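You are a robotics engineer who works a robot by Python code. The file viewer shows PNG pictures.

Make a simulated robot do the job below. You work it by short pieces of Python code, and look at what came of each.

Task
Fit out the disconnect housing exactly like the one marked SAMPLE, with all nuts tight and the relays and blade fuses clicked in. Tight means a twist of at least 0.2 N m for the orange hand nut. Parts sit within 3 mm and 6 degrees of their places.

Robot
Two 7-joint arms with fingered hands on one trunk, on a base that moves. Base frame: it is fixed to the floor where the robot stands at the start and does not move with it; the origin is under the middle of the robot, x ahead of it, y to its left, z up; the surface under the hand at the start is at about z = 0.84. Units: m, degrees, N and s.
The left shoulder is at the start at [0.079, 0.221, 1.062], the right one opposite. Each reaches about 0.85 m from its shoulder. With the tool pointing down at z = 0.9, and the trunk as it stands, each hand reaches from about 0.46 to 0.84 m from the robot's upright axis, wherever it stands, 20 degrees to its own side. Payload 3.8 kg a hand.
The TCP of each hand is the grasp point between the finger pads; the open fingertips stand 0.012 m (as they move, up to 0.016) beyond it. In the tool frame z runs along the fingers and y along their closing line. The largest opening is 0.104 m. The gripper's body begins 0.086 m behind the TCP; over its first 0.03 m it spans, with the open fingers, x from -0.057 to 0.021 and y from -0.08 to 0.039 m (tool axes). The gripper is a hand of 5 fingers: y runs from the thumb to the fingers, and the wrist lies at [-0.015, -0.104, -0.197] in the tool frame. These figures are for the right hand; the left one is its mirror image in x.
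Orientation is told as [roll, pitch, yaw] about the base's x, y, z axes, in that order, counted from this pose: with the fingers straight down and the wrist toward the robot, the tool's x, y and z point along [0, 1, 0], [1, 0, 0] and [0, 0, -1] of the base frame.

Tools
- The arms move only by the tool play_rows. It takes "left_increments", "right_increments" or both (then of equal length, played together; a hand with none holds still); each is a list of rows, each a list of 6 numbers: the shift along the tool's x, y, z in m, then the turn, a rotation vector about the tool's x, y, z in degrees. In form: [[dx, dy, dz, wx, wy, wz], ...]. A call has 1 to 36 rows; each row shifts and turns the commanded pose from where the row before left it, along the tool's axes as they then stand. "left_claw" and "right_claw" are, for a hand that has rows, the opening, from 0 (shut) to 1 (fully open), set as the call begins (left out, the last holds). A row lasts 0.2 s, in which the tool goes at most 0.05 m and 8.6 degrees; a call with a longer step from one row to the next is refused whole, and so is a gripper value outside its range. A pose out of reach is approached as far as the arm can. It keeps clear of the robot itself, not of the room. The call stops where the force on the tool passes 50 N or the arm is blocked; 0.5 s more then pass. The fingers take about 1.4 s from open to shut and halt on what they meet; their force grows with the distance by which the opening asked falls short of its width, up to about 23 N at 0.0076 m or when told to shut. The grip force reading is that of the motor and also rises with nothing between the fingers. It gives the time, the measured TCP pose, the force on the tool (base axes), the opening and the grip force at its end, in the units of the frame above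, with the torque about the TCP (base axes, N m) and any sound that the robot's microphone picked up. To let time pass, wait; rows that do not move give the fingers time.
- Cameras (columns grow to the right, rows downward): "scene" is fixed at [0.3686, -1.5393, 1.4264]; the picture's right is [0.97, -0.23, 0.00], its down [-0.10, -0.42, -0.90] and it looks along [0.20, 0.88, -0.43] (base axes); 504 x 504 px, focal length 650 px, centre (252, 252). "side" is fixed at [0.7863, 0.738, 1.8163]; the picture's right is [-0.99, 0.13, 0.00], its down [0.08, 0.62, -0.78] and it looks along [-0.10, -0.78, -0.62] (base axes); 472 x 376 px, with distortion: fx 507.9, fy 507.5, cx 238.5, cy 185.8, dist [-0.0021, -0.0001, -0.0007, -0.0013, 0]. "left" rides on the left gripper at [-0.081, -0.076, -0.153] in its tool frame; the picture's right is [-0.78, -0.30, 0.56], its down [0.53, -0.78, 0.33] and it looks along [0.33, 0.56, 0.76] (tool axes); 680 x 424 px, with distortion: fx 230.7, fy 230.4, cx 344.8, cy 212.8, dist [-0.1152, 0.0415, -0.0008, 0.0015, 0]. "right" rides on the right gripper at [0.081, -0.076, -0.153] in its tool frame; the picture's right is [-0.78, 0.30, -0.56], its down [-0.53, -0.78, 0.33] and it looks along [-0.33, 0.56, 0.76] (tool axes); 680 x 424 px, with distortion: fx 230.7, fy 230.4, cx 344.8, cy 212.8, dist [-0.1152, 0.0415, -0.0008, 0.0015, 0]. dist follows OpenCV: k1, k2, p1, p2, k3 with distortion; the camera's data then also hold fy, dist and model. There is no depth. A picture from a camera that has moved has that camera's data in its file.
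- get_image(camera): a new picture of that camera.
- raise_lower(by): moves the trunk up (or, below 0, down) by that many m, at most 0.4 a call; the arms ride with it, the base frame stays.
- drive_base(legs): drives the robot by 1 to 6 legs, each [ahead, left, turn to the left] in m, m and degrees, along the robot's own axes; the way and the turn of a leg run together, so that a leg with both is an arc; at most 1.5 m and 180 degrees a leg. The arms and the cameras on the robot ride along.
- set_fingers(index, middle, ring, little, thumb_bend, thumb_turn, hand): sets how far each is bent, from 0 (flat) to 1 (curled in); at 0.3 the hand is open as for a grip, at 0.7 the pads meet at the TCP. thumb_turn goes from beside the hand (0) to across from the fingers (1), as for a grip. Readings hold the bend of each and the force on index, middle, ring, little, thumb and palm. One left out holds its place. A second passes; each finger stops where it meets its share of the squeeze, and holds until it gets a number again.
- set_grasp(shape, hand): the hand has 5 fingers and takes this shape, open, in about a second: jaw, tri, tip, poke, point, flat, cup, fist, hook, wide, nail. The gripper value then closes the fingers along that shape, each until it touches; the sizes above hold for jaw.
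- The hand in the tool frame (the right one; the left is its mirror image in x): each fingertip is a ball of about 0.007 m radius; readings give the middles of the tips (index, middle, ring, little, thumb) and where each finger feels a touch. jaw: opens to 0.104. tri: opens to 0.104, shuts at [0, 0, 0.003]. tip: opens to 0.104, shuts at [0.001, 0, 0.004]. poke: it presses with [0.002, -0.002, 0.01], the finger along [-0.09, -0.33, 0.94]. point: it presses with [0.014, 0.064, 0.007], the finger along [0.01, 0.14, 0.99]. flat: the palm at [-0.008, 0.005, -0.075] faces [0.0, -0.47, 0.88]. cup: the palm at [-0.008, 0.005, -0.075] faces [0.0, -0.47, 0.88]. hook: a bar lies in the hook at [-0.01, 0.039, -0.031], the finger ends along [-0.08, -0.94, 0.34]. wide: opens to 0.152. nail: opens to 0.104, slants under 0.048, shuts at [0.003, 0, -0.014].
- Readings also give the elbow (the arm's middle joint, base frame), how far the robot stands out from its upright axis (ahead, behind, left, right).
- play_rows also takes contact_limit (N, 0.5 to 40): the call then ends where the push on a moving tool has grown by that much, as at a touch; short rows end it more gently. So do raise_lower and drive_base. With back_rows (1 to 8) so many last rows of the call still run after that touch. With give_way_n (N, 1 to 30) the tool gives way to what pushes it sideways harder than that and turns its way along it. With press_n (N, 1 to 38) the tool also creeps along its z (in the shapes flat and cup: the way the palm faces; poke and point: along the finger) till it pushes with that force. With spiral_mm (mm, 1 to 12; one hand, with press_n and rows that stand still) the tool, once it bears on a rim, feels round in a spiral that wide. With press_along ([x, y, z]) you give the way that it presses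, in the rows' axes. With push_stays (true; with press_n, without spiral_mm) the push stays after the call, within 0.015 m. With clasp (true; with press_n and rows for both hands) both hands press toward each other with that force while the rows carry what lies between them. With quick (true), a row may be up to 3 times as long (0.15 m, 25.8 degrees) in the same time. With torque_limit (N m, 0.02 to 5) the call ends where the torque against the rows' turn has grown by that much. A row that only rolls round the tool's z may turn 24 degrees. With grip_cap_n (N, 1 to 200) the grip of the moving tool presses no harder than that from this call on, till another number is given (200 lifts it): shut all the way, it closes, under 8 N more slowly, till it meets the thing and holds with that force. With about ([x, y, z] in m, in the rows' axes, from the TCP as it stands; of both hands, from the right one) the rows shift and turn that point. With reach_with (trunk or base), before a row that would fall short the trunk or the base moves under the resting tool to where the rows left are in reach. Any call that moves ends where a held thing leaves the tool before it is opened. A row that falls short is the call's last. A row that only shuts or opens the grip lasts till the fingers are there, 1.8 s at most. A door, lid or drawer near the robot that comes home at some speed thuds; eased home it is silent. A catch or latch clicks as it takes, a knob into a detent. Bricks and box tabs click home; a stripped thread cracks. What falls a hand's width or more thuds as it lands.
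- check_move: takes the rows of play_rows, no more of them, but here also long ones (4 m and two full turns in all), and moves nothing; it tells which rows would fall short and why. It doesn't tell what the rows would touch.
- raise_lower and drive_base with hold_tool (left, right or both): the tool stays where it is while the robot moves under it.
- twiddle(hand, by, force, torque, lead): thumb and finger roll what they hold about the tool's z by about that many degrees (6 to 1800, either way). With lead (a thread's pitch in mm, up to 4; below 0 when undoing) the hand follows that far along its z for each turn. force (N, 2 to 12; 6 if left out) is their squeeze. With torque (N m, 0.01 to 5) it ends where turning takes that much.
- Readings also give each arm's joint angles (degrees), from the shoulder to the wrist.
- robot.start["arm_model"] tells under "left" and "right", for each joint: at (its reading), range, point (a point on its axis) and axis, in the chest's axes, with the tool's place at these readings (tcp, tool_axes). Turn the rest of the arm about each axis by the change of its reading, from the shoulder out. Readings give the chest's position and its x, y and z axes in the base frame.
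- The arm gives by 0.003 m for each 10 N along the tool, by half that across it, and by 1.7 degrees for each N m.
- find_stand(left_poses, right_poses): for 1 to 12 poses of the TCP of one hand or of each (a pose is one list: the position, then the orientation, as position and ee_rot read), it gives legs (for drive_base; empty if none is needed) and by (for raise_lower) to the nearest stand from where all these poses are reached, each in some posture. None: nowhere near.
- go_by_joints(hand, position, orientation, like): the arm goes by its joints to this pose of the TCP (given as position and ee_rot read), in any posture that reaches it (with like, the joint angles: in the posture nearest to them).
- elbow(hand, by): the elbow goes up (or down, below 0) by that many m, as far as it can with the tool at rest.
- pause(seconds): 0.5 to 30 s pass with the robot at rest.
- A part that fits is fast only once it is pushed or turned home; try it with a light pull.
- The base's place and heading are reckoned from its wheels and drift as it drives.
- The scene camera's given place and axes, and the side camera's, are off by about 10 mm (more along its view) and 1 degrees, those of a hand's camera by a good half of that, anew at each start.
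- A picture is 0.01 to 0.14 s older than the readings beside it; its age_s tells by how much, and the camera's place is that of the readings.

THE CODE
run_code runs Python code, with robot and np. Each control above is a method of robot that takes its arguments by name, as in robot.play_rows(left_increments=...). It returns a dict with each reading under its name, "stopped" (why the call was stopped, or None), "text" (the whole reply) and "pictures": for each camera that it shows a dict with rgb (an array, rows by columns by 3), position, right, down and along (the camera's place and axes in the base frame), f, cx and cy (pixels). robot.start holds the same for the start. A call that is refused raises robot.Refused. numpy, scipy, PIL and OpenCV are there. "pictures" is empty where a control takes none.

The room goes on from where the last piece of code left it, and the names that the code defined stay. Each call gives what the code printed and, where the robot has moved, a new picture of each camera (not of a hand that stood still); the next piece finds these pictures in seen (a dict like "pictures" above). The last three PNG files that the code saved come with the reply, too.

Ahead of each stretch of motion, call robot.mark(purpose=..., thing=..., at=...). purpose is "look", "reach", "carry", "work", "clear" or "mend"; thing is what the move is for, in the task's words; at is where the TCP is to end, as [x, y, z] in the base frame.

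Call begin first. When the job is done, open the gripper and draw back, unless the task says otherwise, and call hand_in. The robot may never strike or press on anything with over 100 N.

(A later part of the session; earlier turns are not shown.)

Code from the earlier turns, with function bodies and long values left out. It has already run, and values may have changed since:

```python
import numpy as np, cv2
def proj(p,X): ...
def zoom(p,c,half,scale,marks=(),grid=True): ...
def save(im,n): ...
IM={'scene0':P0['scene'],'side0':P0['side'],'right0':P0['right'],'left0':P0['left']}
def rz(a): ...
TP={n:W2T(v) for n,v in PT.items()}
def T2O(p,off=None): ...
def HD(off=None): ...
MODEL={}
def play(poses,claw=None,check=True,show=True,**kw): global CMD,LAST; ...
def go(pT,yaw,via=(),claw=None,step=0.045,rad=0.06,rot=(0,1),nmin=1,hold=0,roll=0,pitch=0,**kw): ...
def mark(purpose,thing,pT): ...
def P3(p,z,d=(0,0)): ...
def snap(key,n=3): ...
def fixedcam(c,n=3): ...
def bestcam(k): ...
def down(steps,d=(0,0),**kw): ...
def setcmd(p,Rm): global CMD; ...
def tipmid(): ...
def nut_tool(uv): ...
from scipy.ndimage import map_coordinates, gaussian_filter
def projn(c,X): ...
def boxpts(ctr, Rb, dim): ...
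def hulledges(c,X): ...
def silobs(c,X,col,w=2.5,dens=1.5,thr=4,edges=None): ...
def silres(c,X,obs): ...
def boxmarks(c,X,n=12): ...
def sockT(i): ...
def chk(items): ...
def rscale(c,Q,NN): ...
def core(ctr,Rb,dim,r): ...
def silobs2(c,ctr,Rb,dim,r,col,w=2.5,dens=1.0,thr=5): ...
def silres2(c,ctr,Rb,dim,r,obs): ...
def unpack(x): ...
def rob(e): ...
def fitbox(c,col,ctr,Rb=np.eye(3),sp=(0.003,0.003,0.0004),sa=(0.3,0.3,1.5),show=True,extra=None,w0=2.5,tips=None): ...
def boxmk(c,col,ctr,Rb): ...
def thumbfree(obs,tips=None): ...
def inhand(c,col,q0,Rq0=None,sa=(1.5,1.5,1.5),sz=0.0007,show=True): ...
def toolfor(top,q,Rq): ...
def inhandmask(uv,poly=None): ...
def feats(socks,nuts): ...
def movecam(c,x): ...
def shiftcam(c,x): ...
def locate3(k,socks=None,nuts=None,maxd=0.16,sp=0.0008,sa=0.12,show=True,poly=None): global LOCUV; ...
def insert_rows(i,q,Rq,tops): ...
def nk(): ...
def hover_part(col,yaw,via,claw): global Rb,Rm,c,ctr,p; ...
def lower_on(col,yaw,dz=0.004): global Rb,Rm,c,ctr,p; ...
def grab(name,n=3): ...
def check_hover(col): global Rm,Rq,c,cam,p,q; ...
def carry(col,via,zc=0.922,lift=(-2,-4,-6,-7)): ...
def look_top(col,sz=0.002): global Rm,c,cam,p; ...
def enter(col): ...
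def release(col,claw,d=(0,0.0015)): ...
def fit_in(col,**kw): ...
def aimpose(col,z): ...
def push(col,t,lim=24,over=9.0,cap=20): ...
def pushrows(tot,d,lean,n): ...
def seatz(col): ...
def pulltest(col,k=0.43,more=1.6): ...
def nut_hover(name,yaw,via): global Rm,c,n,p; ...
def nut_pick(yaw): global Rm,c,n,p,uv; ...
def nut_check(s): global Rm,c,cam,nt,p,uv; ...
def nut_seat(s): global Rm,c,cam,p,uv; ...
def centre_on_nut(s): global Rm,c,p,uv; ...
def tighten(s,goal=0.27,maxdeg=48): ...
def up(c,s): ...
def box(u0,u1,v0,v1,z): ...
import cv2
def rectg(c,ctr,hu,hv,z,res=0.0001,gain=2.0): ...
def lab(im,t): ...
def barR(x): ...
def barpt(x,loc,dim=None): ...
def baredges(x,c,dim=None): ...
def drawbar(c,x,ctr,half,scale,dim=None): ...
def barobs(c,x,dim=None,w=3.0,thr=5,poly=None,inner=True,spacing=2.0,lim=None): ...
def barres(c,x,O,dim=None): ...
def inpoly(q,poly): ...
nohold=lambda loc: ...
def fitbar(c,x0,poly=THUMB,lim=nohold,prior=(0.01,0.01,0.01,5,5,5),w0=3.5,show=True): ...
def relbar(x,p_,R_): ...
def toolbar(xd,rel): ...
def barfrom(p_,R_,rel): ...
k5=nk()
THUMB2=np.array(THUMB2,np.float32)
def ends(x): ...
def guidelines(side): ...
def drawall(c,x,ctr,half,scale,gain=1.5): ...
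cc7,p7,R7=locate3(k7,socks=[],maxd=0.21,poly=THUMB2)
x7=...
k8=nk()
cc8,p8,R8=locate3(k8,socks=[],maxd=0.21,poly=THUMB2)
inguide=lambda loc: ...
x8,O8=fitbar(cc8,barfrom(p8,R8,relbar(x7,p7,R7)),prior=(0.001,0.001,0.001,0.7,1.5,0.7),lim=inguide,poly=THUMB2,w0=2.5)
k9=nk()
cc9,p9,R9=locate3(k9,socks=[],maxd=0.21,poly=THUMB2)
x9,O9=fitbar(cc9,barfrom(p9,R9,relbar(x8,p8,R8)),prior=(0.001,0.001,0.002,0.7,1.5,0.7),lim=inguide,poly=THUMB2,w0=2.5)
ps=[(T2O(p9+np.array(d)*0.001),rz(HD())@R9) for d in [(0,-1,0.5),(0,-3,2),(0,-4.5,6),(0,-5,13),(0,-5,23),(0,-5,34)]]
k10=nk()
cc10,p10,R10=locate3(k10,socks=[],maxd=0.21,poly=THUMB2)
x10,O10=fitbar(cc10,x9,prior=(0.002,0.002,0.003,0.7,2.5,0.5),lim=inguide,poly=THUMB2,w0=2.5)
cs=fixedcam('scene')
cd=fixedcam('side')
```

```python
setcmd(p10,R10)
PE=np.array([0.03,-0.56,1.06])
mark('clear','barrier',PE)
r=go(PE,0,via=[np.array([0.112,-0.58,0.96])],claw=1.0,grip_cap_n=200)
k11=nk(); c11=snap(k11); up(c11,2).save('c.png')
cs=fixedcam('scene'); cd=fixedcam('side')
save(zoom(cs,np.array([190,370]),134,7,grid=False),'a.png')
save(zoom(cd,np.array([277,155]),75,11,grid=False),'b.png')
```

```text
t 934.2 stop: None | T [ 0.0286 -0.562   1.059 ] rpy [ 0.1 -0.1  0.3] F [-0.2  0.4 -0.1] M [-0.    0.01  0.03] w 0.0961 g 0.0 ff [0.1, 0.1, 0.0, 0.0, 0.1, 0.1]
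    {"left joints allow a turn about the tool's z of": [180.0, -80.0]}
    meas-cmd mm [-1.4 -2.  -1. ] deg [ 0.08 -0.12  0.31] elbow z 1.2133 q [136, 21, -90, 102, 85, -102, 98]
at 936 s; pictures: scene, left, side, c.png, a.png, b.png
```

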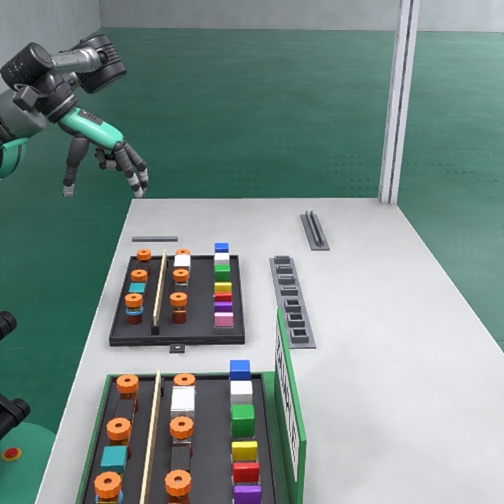

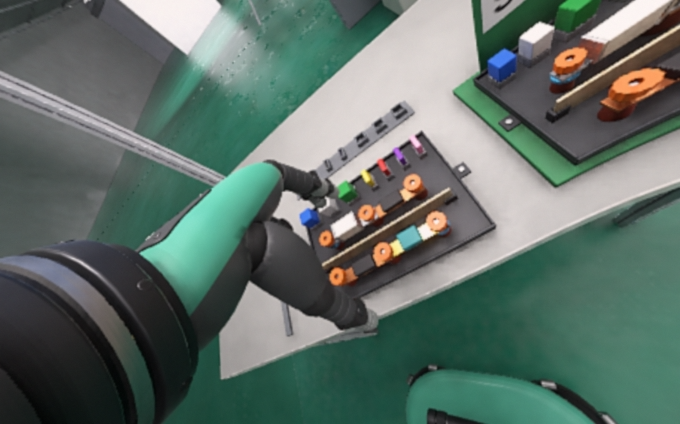

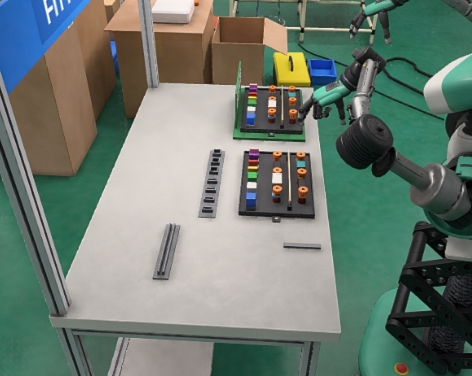

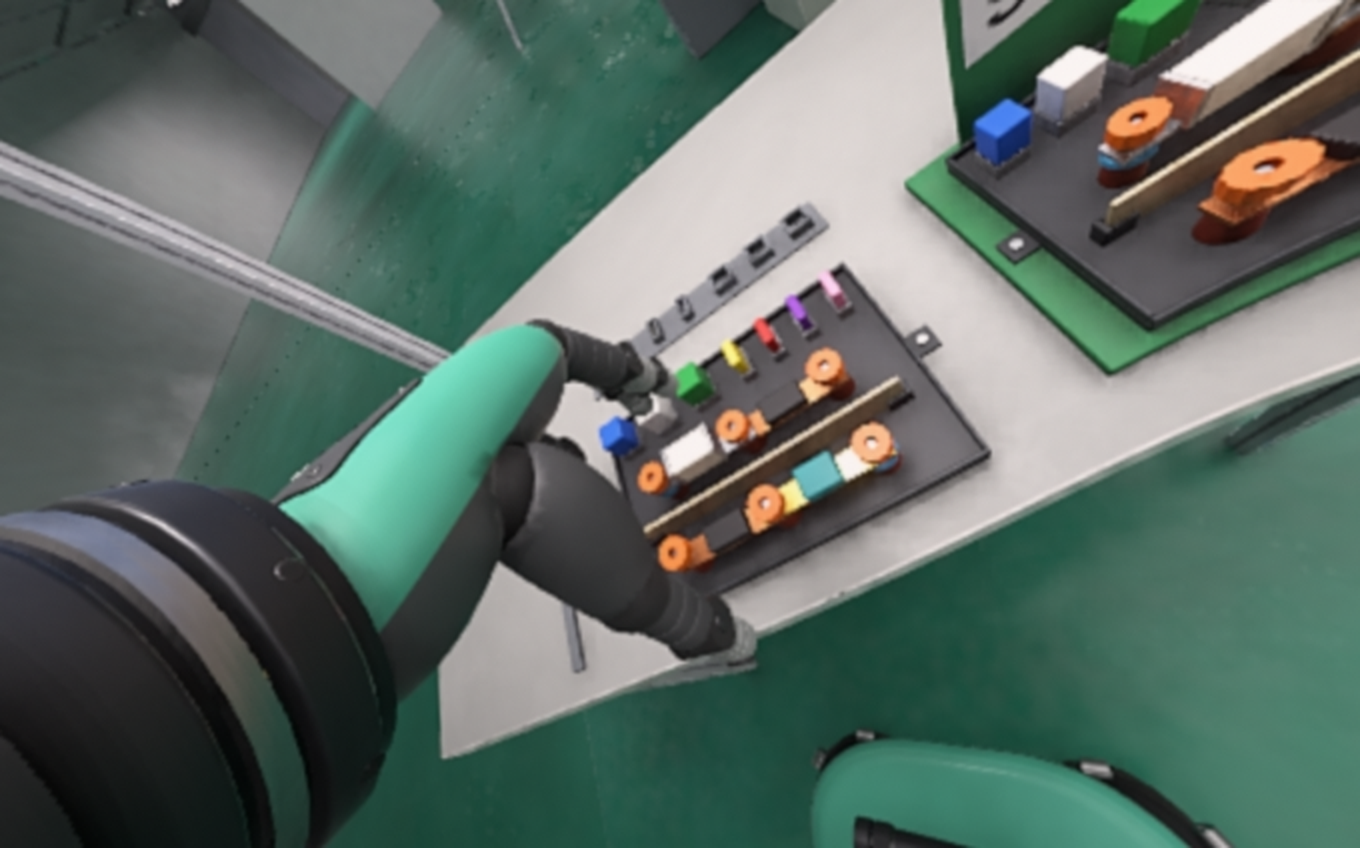

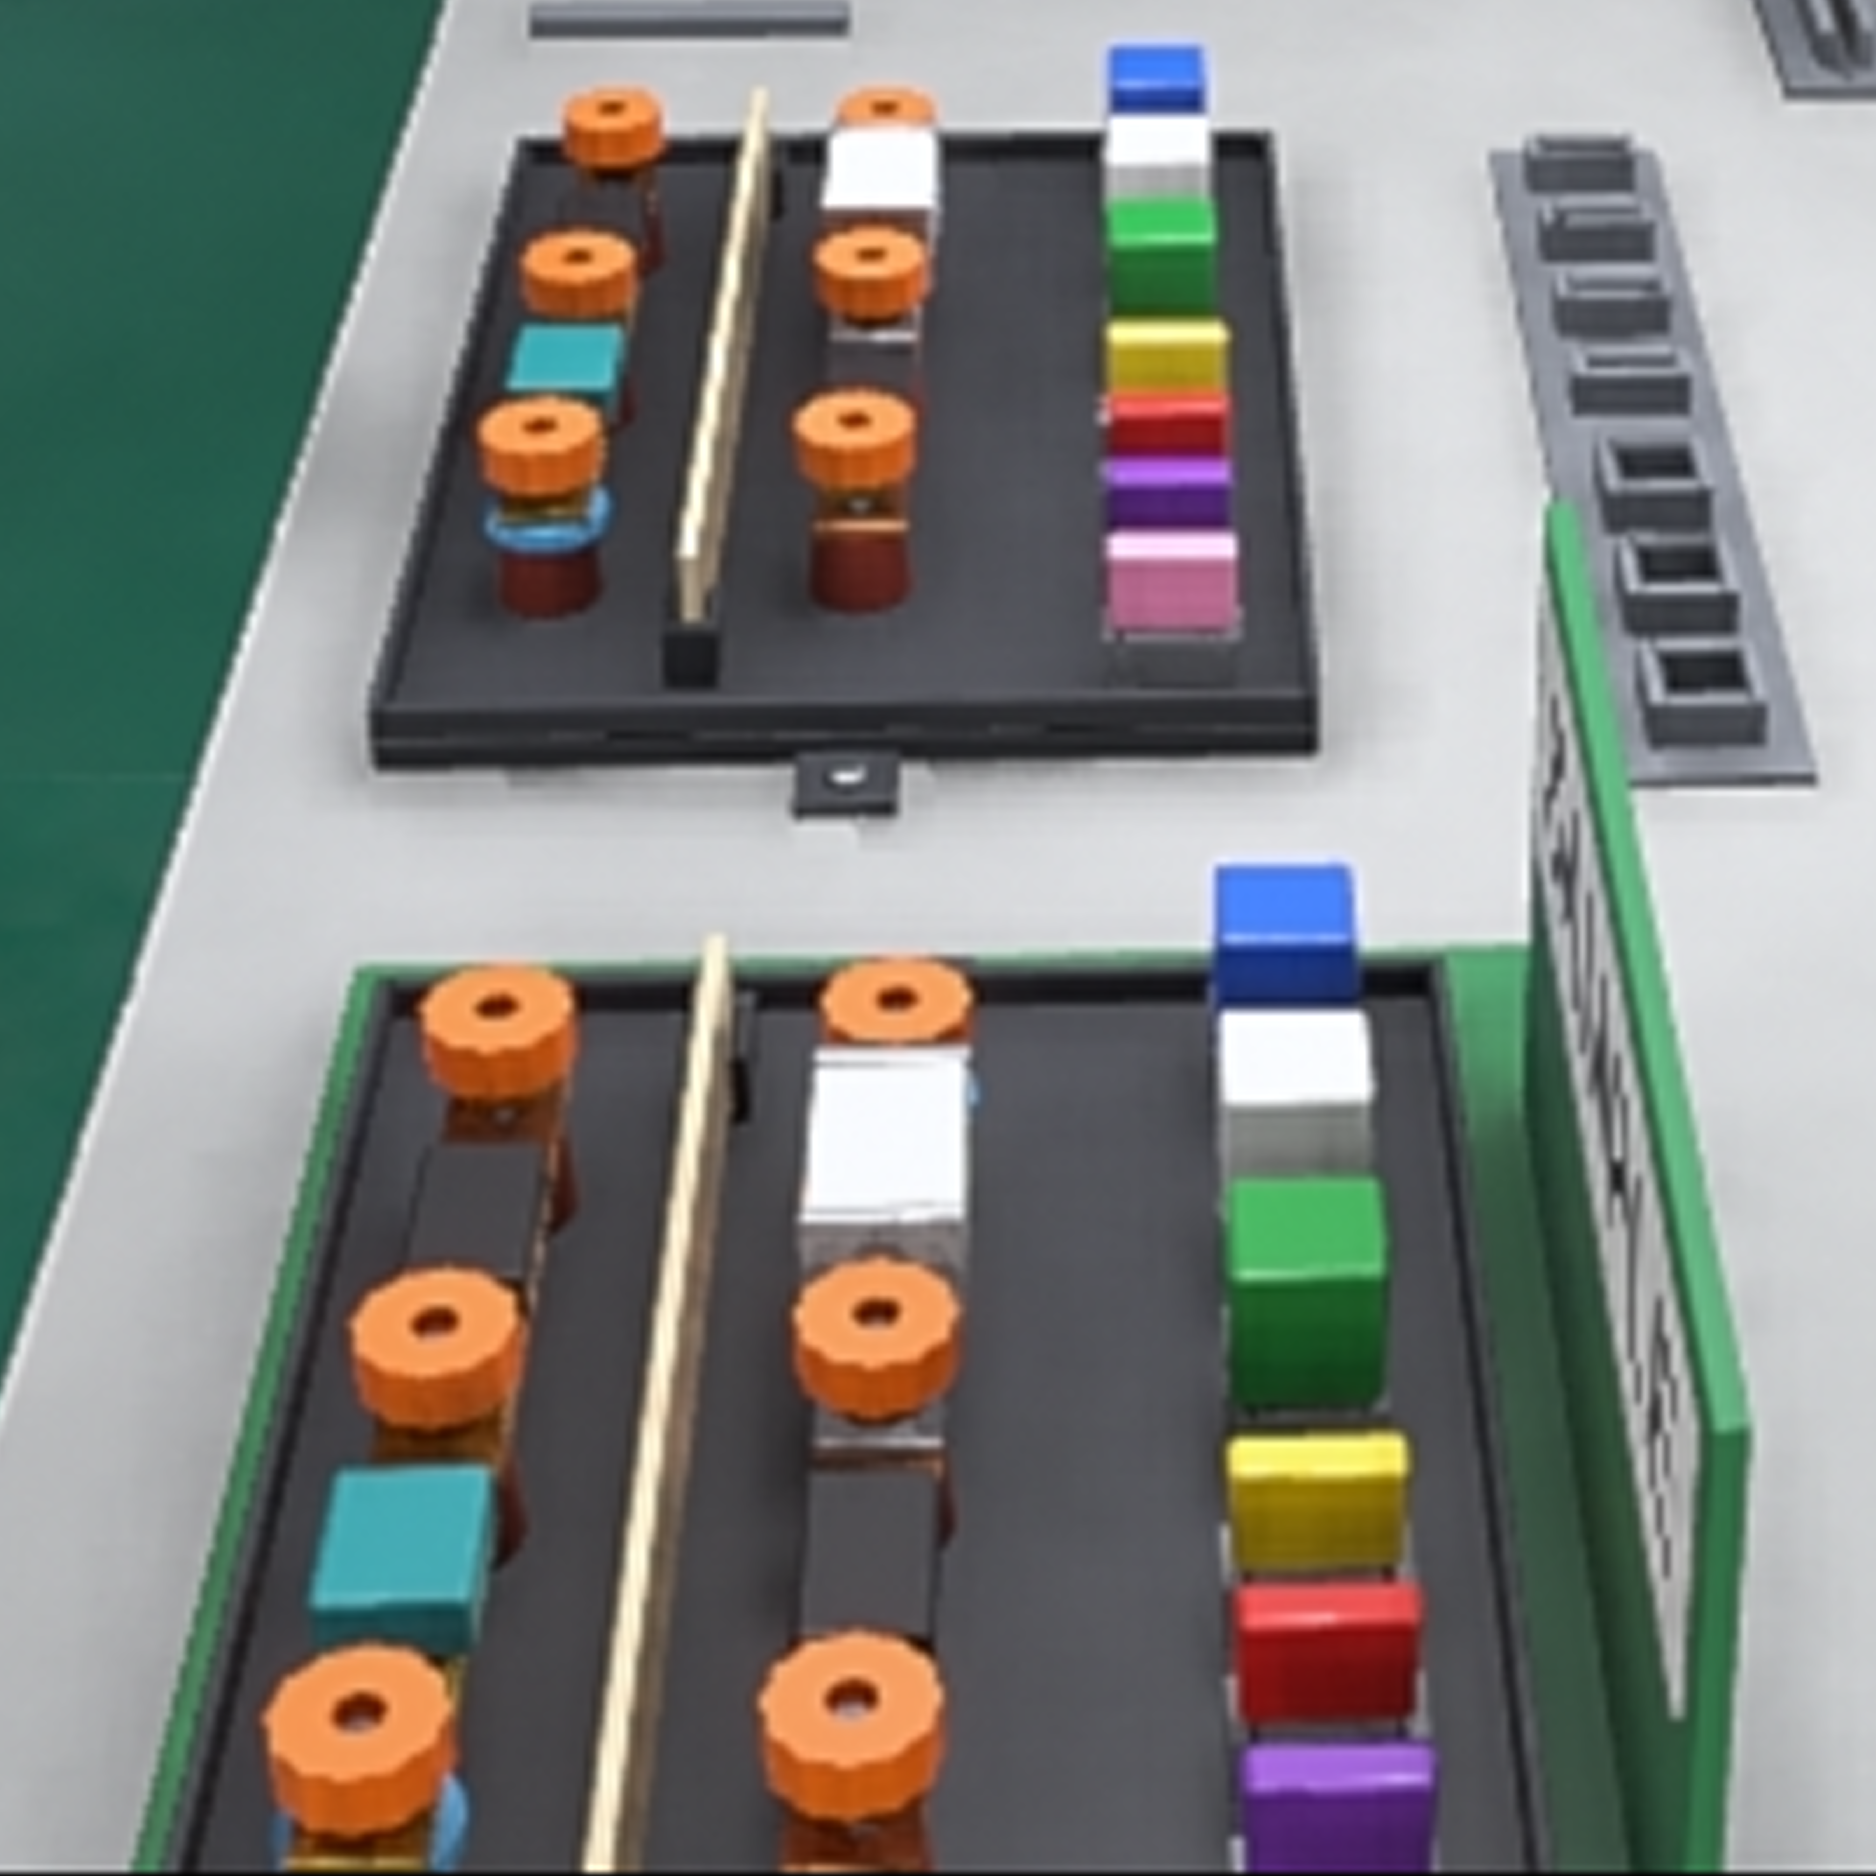

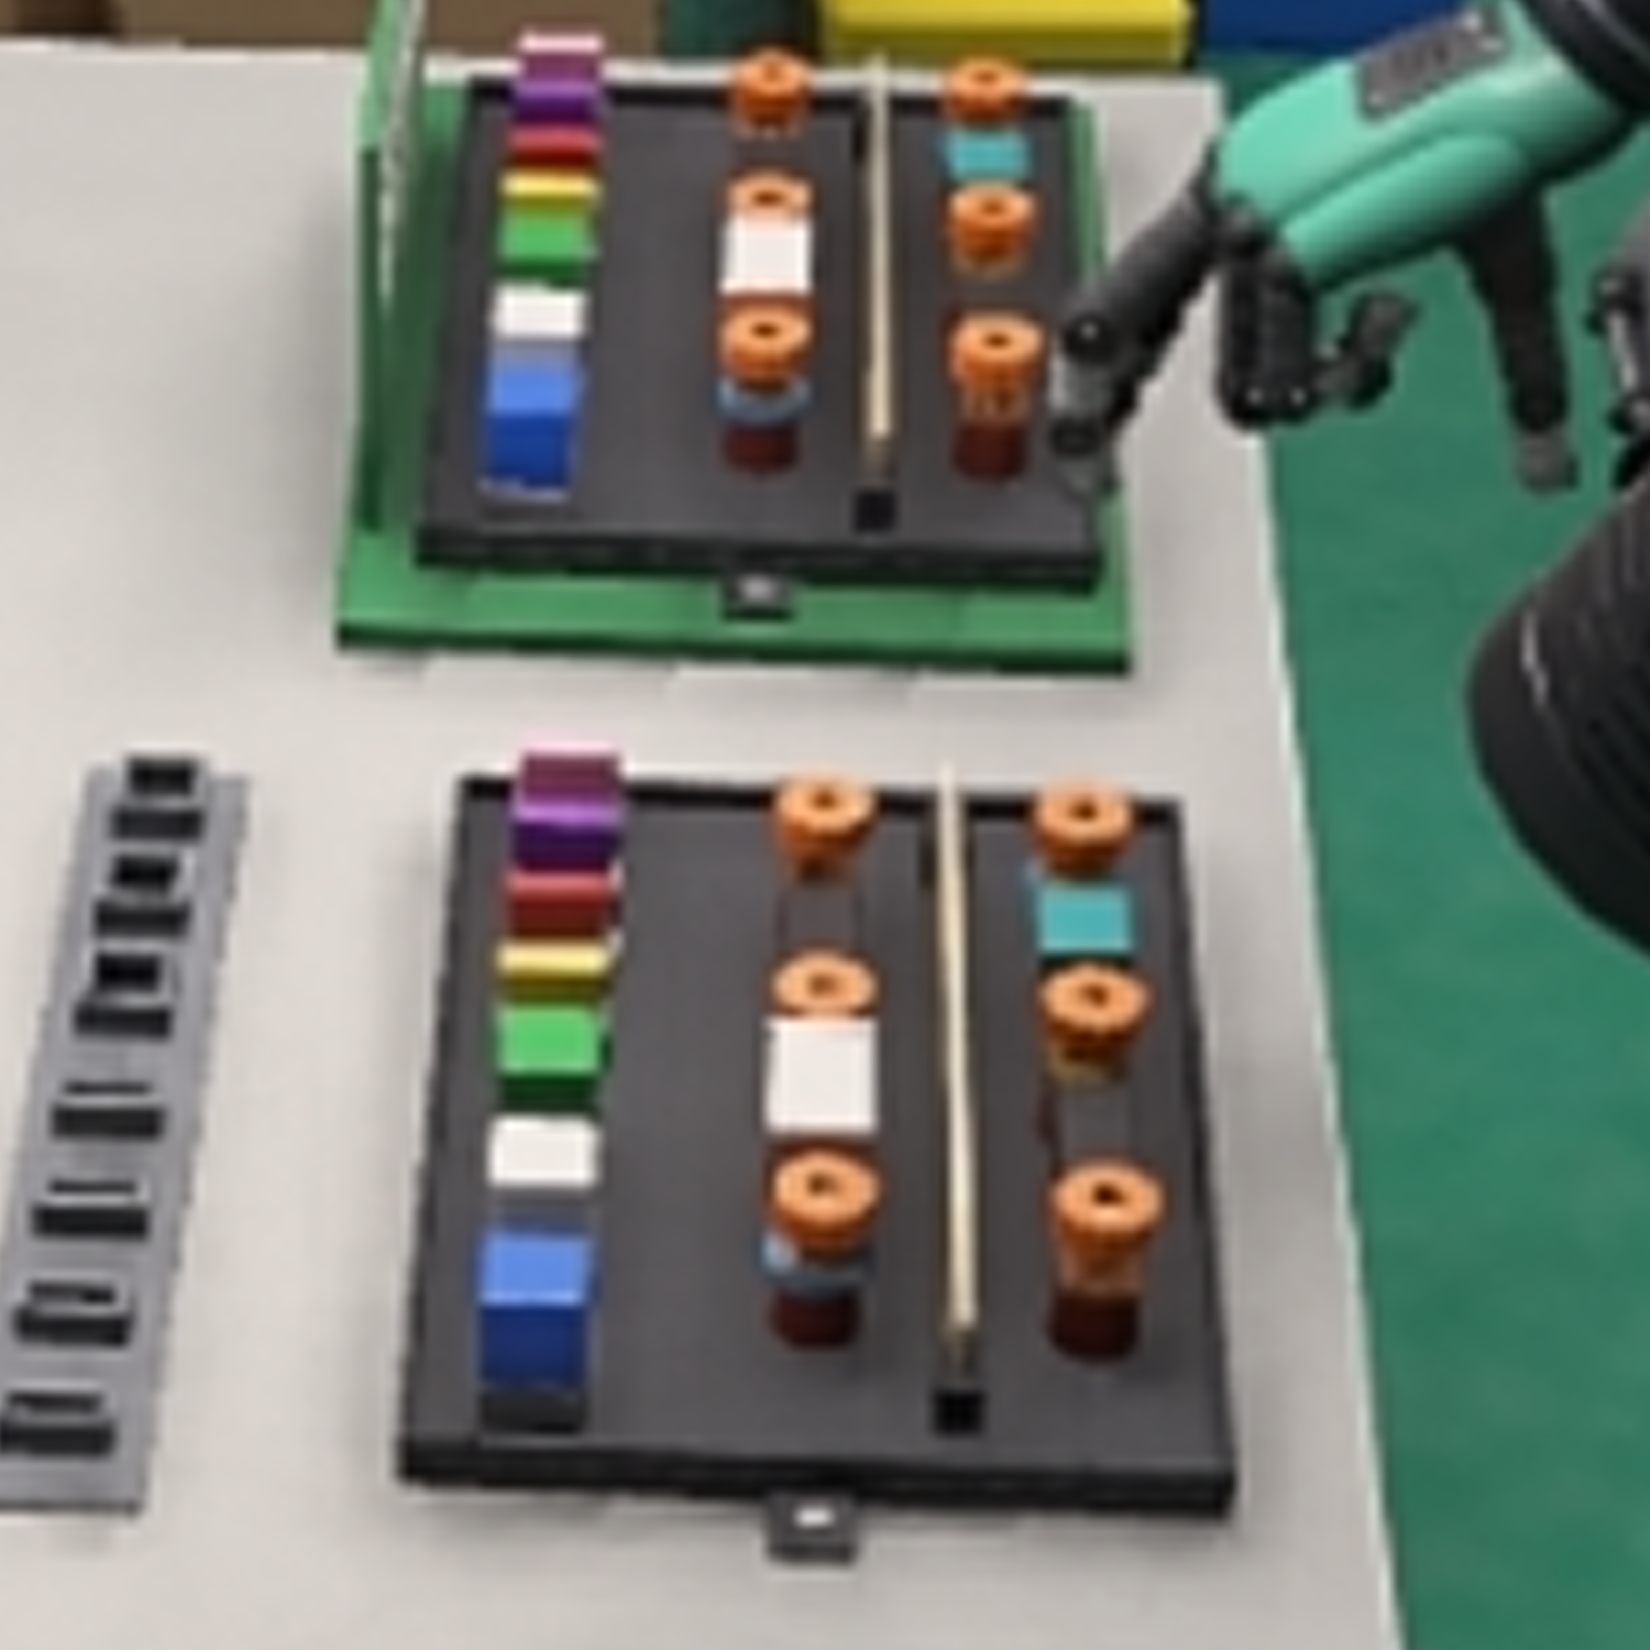

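```python
OFF=np.array(TP['smpScrew'])-np.array(TP['scL']); print('sample offset',OFF.round(4))
xs0=np.r_[np.array([0.1125,-0.5383,0.884])+OFF,0,0,0]; xh0=np.array([0.1125,-0.5383,0.884,0,0,0])
cs=fixedcam('scene',n=6); cd=fixedcam('side',n=6)
def pair(c,X,half,sc): return [drawbar(c,x_,proj(c,X+o),half,sc) for x_,o in((xh0,0),(xs0,OFF))]
XL=np.array([0.1125,-0.409,0.876]); XR=np.array([0.1125,-0.667,0.876])
row1=pair(cs,XL,14,16)+pair(cd,XL,14,16); row2=pair(cd,XR,14,16)+[drawbar(cs,xh0,proj(cs,XR),14,16),drawbar(c11,xs0,proj(c11,XL+OFF),14,16)]
save(np.vstack([np.hstack(row1),np.hstack(row2)]),'a.png')
# flute phase of each nut: before the barrier vs now (scene camera, same view)
old=[k for k in IM if str(k).startswith('scene')]; print(old[-5:])
ims=[]
for k in ['leftB121','leftB122','leftB101',k5,k10,k11]:
    c=locate3(k,socks=[],maxd=0.3,poly=THUMB2,show=False)[0] if k in (k5,k10) else bestcam(k)
    ims.append(lab(rectg(c,(0.150,-0.538),0.018,0.018,0.8955,res=0.00012,gain=1.0),k))
ims.append(lab(rectg(cs,(0.150,-0.538),0.018,0.018,0.8955,res=0.00012,gain=1.0),'scene'))
save(np.hstack(ims[:6]),'b.png')
```

```text
sample offset [ 0.0193 -0.4296  0.0128]
['scene0']
at 939 s; pictures: a.png, b.png
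```

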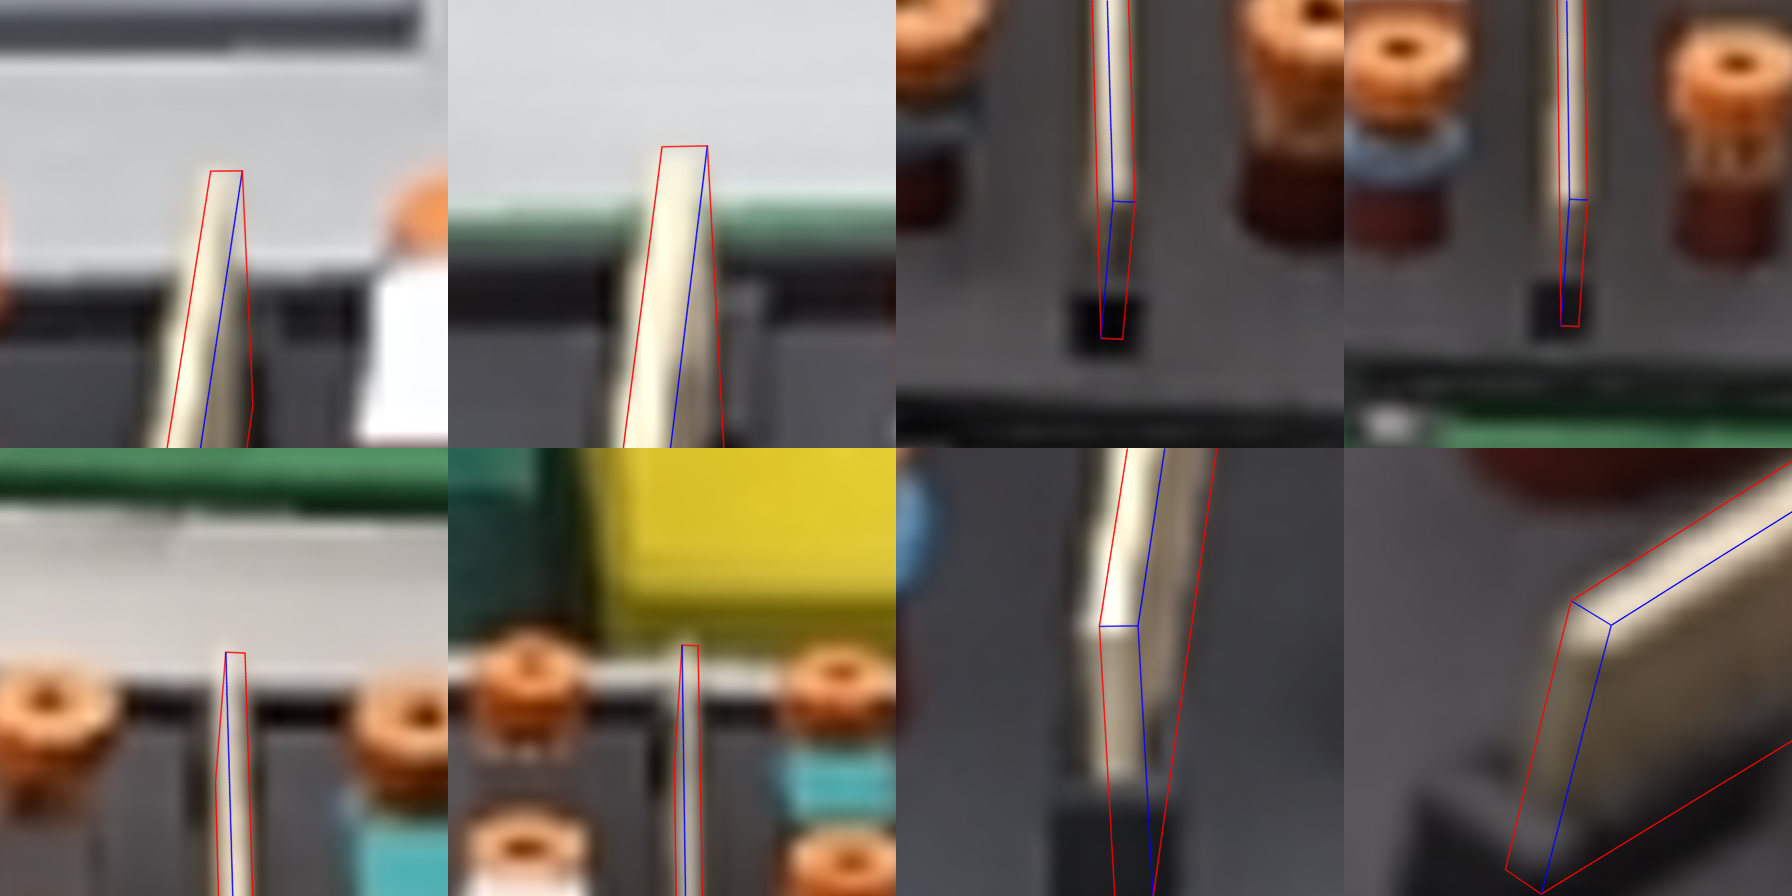

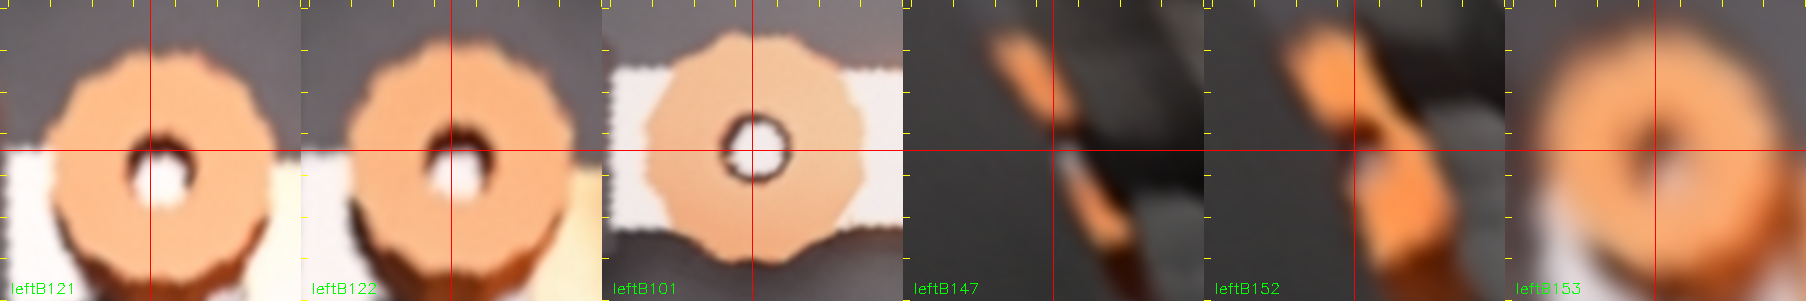

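```python
k12=nk(); c12=snap(k12,n=10)
def flute(c,n,z=0.8955,show=False):
    img=c['rgb'].astype(float); S=img[...,0]-img[...,2]; Lm=img.mean(2)
    ctr=np.array(MODEL['t'+n][:2]); look=ctr-c['position'][:2]; a0=np.arctan2(look[1],look[0])
    th=a0+np.radians(np.arange(-100,100.1,2.5)); rs=np.arange(0.009,0.019,0.0001); R_=[]
    for t in th:
        X=np.c_[ctr[0]+rs*np.cos(t),ctr[1]+rs*np.sin(t),np.full(len(rs),z)]; q=projn(c,X)
        v=map_coordinates(S,[q[:,1],q[:,0]],order=3); hi=v[:12].mean(); lo=v[-10:].mean()
        R_.append((rs[0]+0.0001*np.clip((v-lo)/(hi-lo+1e-6),0,1).sum(),hi-lo,lo))
    R_=np.array(R_); ok=(R_[:,1]>60)&(R_[:,2]<20)
    A=np.c_[np.ones(len(th)),np.cos(th),np.sin(th),np.cos(2*th),np.sin(2*th),np.cos(12*th),np.sin(12*th)][ok]
    b=np.linalg.lstsq(A,R_[ok,0],rcond=None)[0]
    return round(np.degrees(np.arctan2(b[6],b[5]))/12%30,1), round(np.hypot(b[5],b[6])*1000,2), int(ok.sum())
cc12=locate3(k12,socks=[],maxd=0.3,poly=THUMB2)[0]
for n,ks in (('FM',['leftB121','leftB122','leftB101']),('FR',['leftB121',k5,k10]),('NM',['leftB142',k5,k10]),('NR',['leftB142',k5,k10])):
    print(n,'before',[flute(bestcam(k),n) for k in ks],'now',flute(cc12,n))
print({k:LAST[k] for k in ('left_position','left_width','left_ft_force','right_position','right_width')})
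```

```text
locate3 d mm [0.74 1.3  0.58] deg [ 0.07 -0.05  0.1 ] bias [0.   0.29] tool [ 0.0288 -0.5606  1.0586] {'NL': 6, 'FR': 15, 'NR': 15, 'FM': 15, 'NM': 15} med 0.15
FM before [(np.float64(7.4), np.float64(0.13), 71), (np.float64(11.8), np.float64(0.23), 74), (np.float64(13.1), np.float64(0.3), 79)] now (np.float64(13.2), np.float64(0.03), 32)
FR before [(np.float64(11.8), np.float64(0.21), 81), (np.float64(12.4), np.float64(0.21), 76), (np.float64(14.7), np.float64(0.14), 75)] now (np.float64(2.9), np.float64(0.09), 56)
NM before [(np.float64(0.6), np.float64(0.1), 80), (np.float64(13.0), np.float64(0.04), 81), (np.float64(9.4), np.float64(0.12), 68)] now (np.float64(15.1), np.float64(0.09), 12)
NR before [(np.float64(19.8), np.float64(0.08), 81), (np.float64(17.7), np.float64(0.26), 54), (np.float64(16.3), np.float64(0.32), 30)] now (np.float64(19.7), np.float64(0.24), 41)
{'left_position': [0.3877, -0.4791, 1.059], 'left_width': 0.0961, 'left_ft_force': [-0.1, 0.4, -0.1], 'right_position': [0.1626, -0.7865, 1.1736], 'right_width': 0.1037}
at 941 s; pictures: none, as the robot has not moved
```

Request:
hand_in()

```text
Handed in.
```

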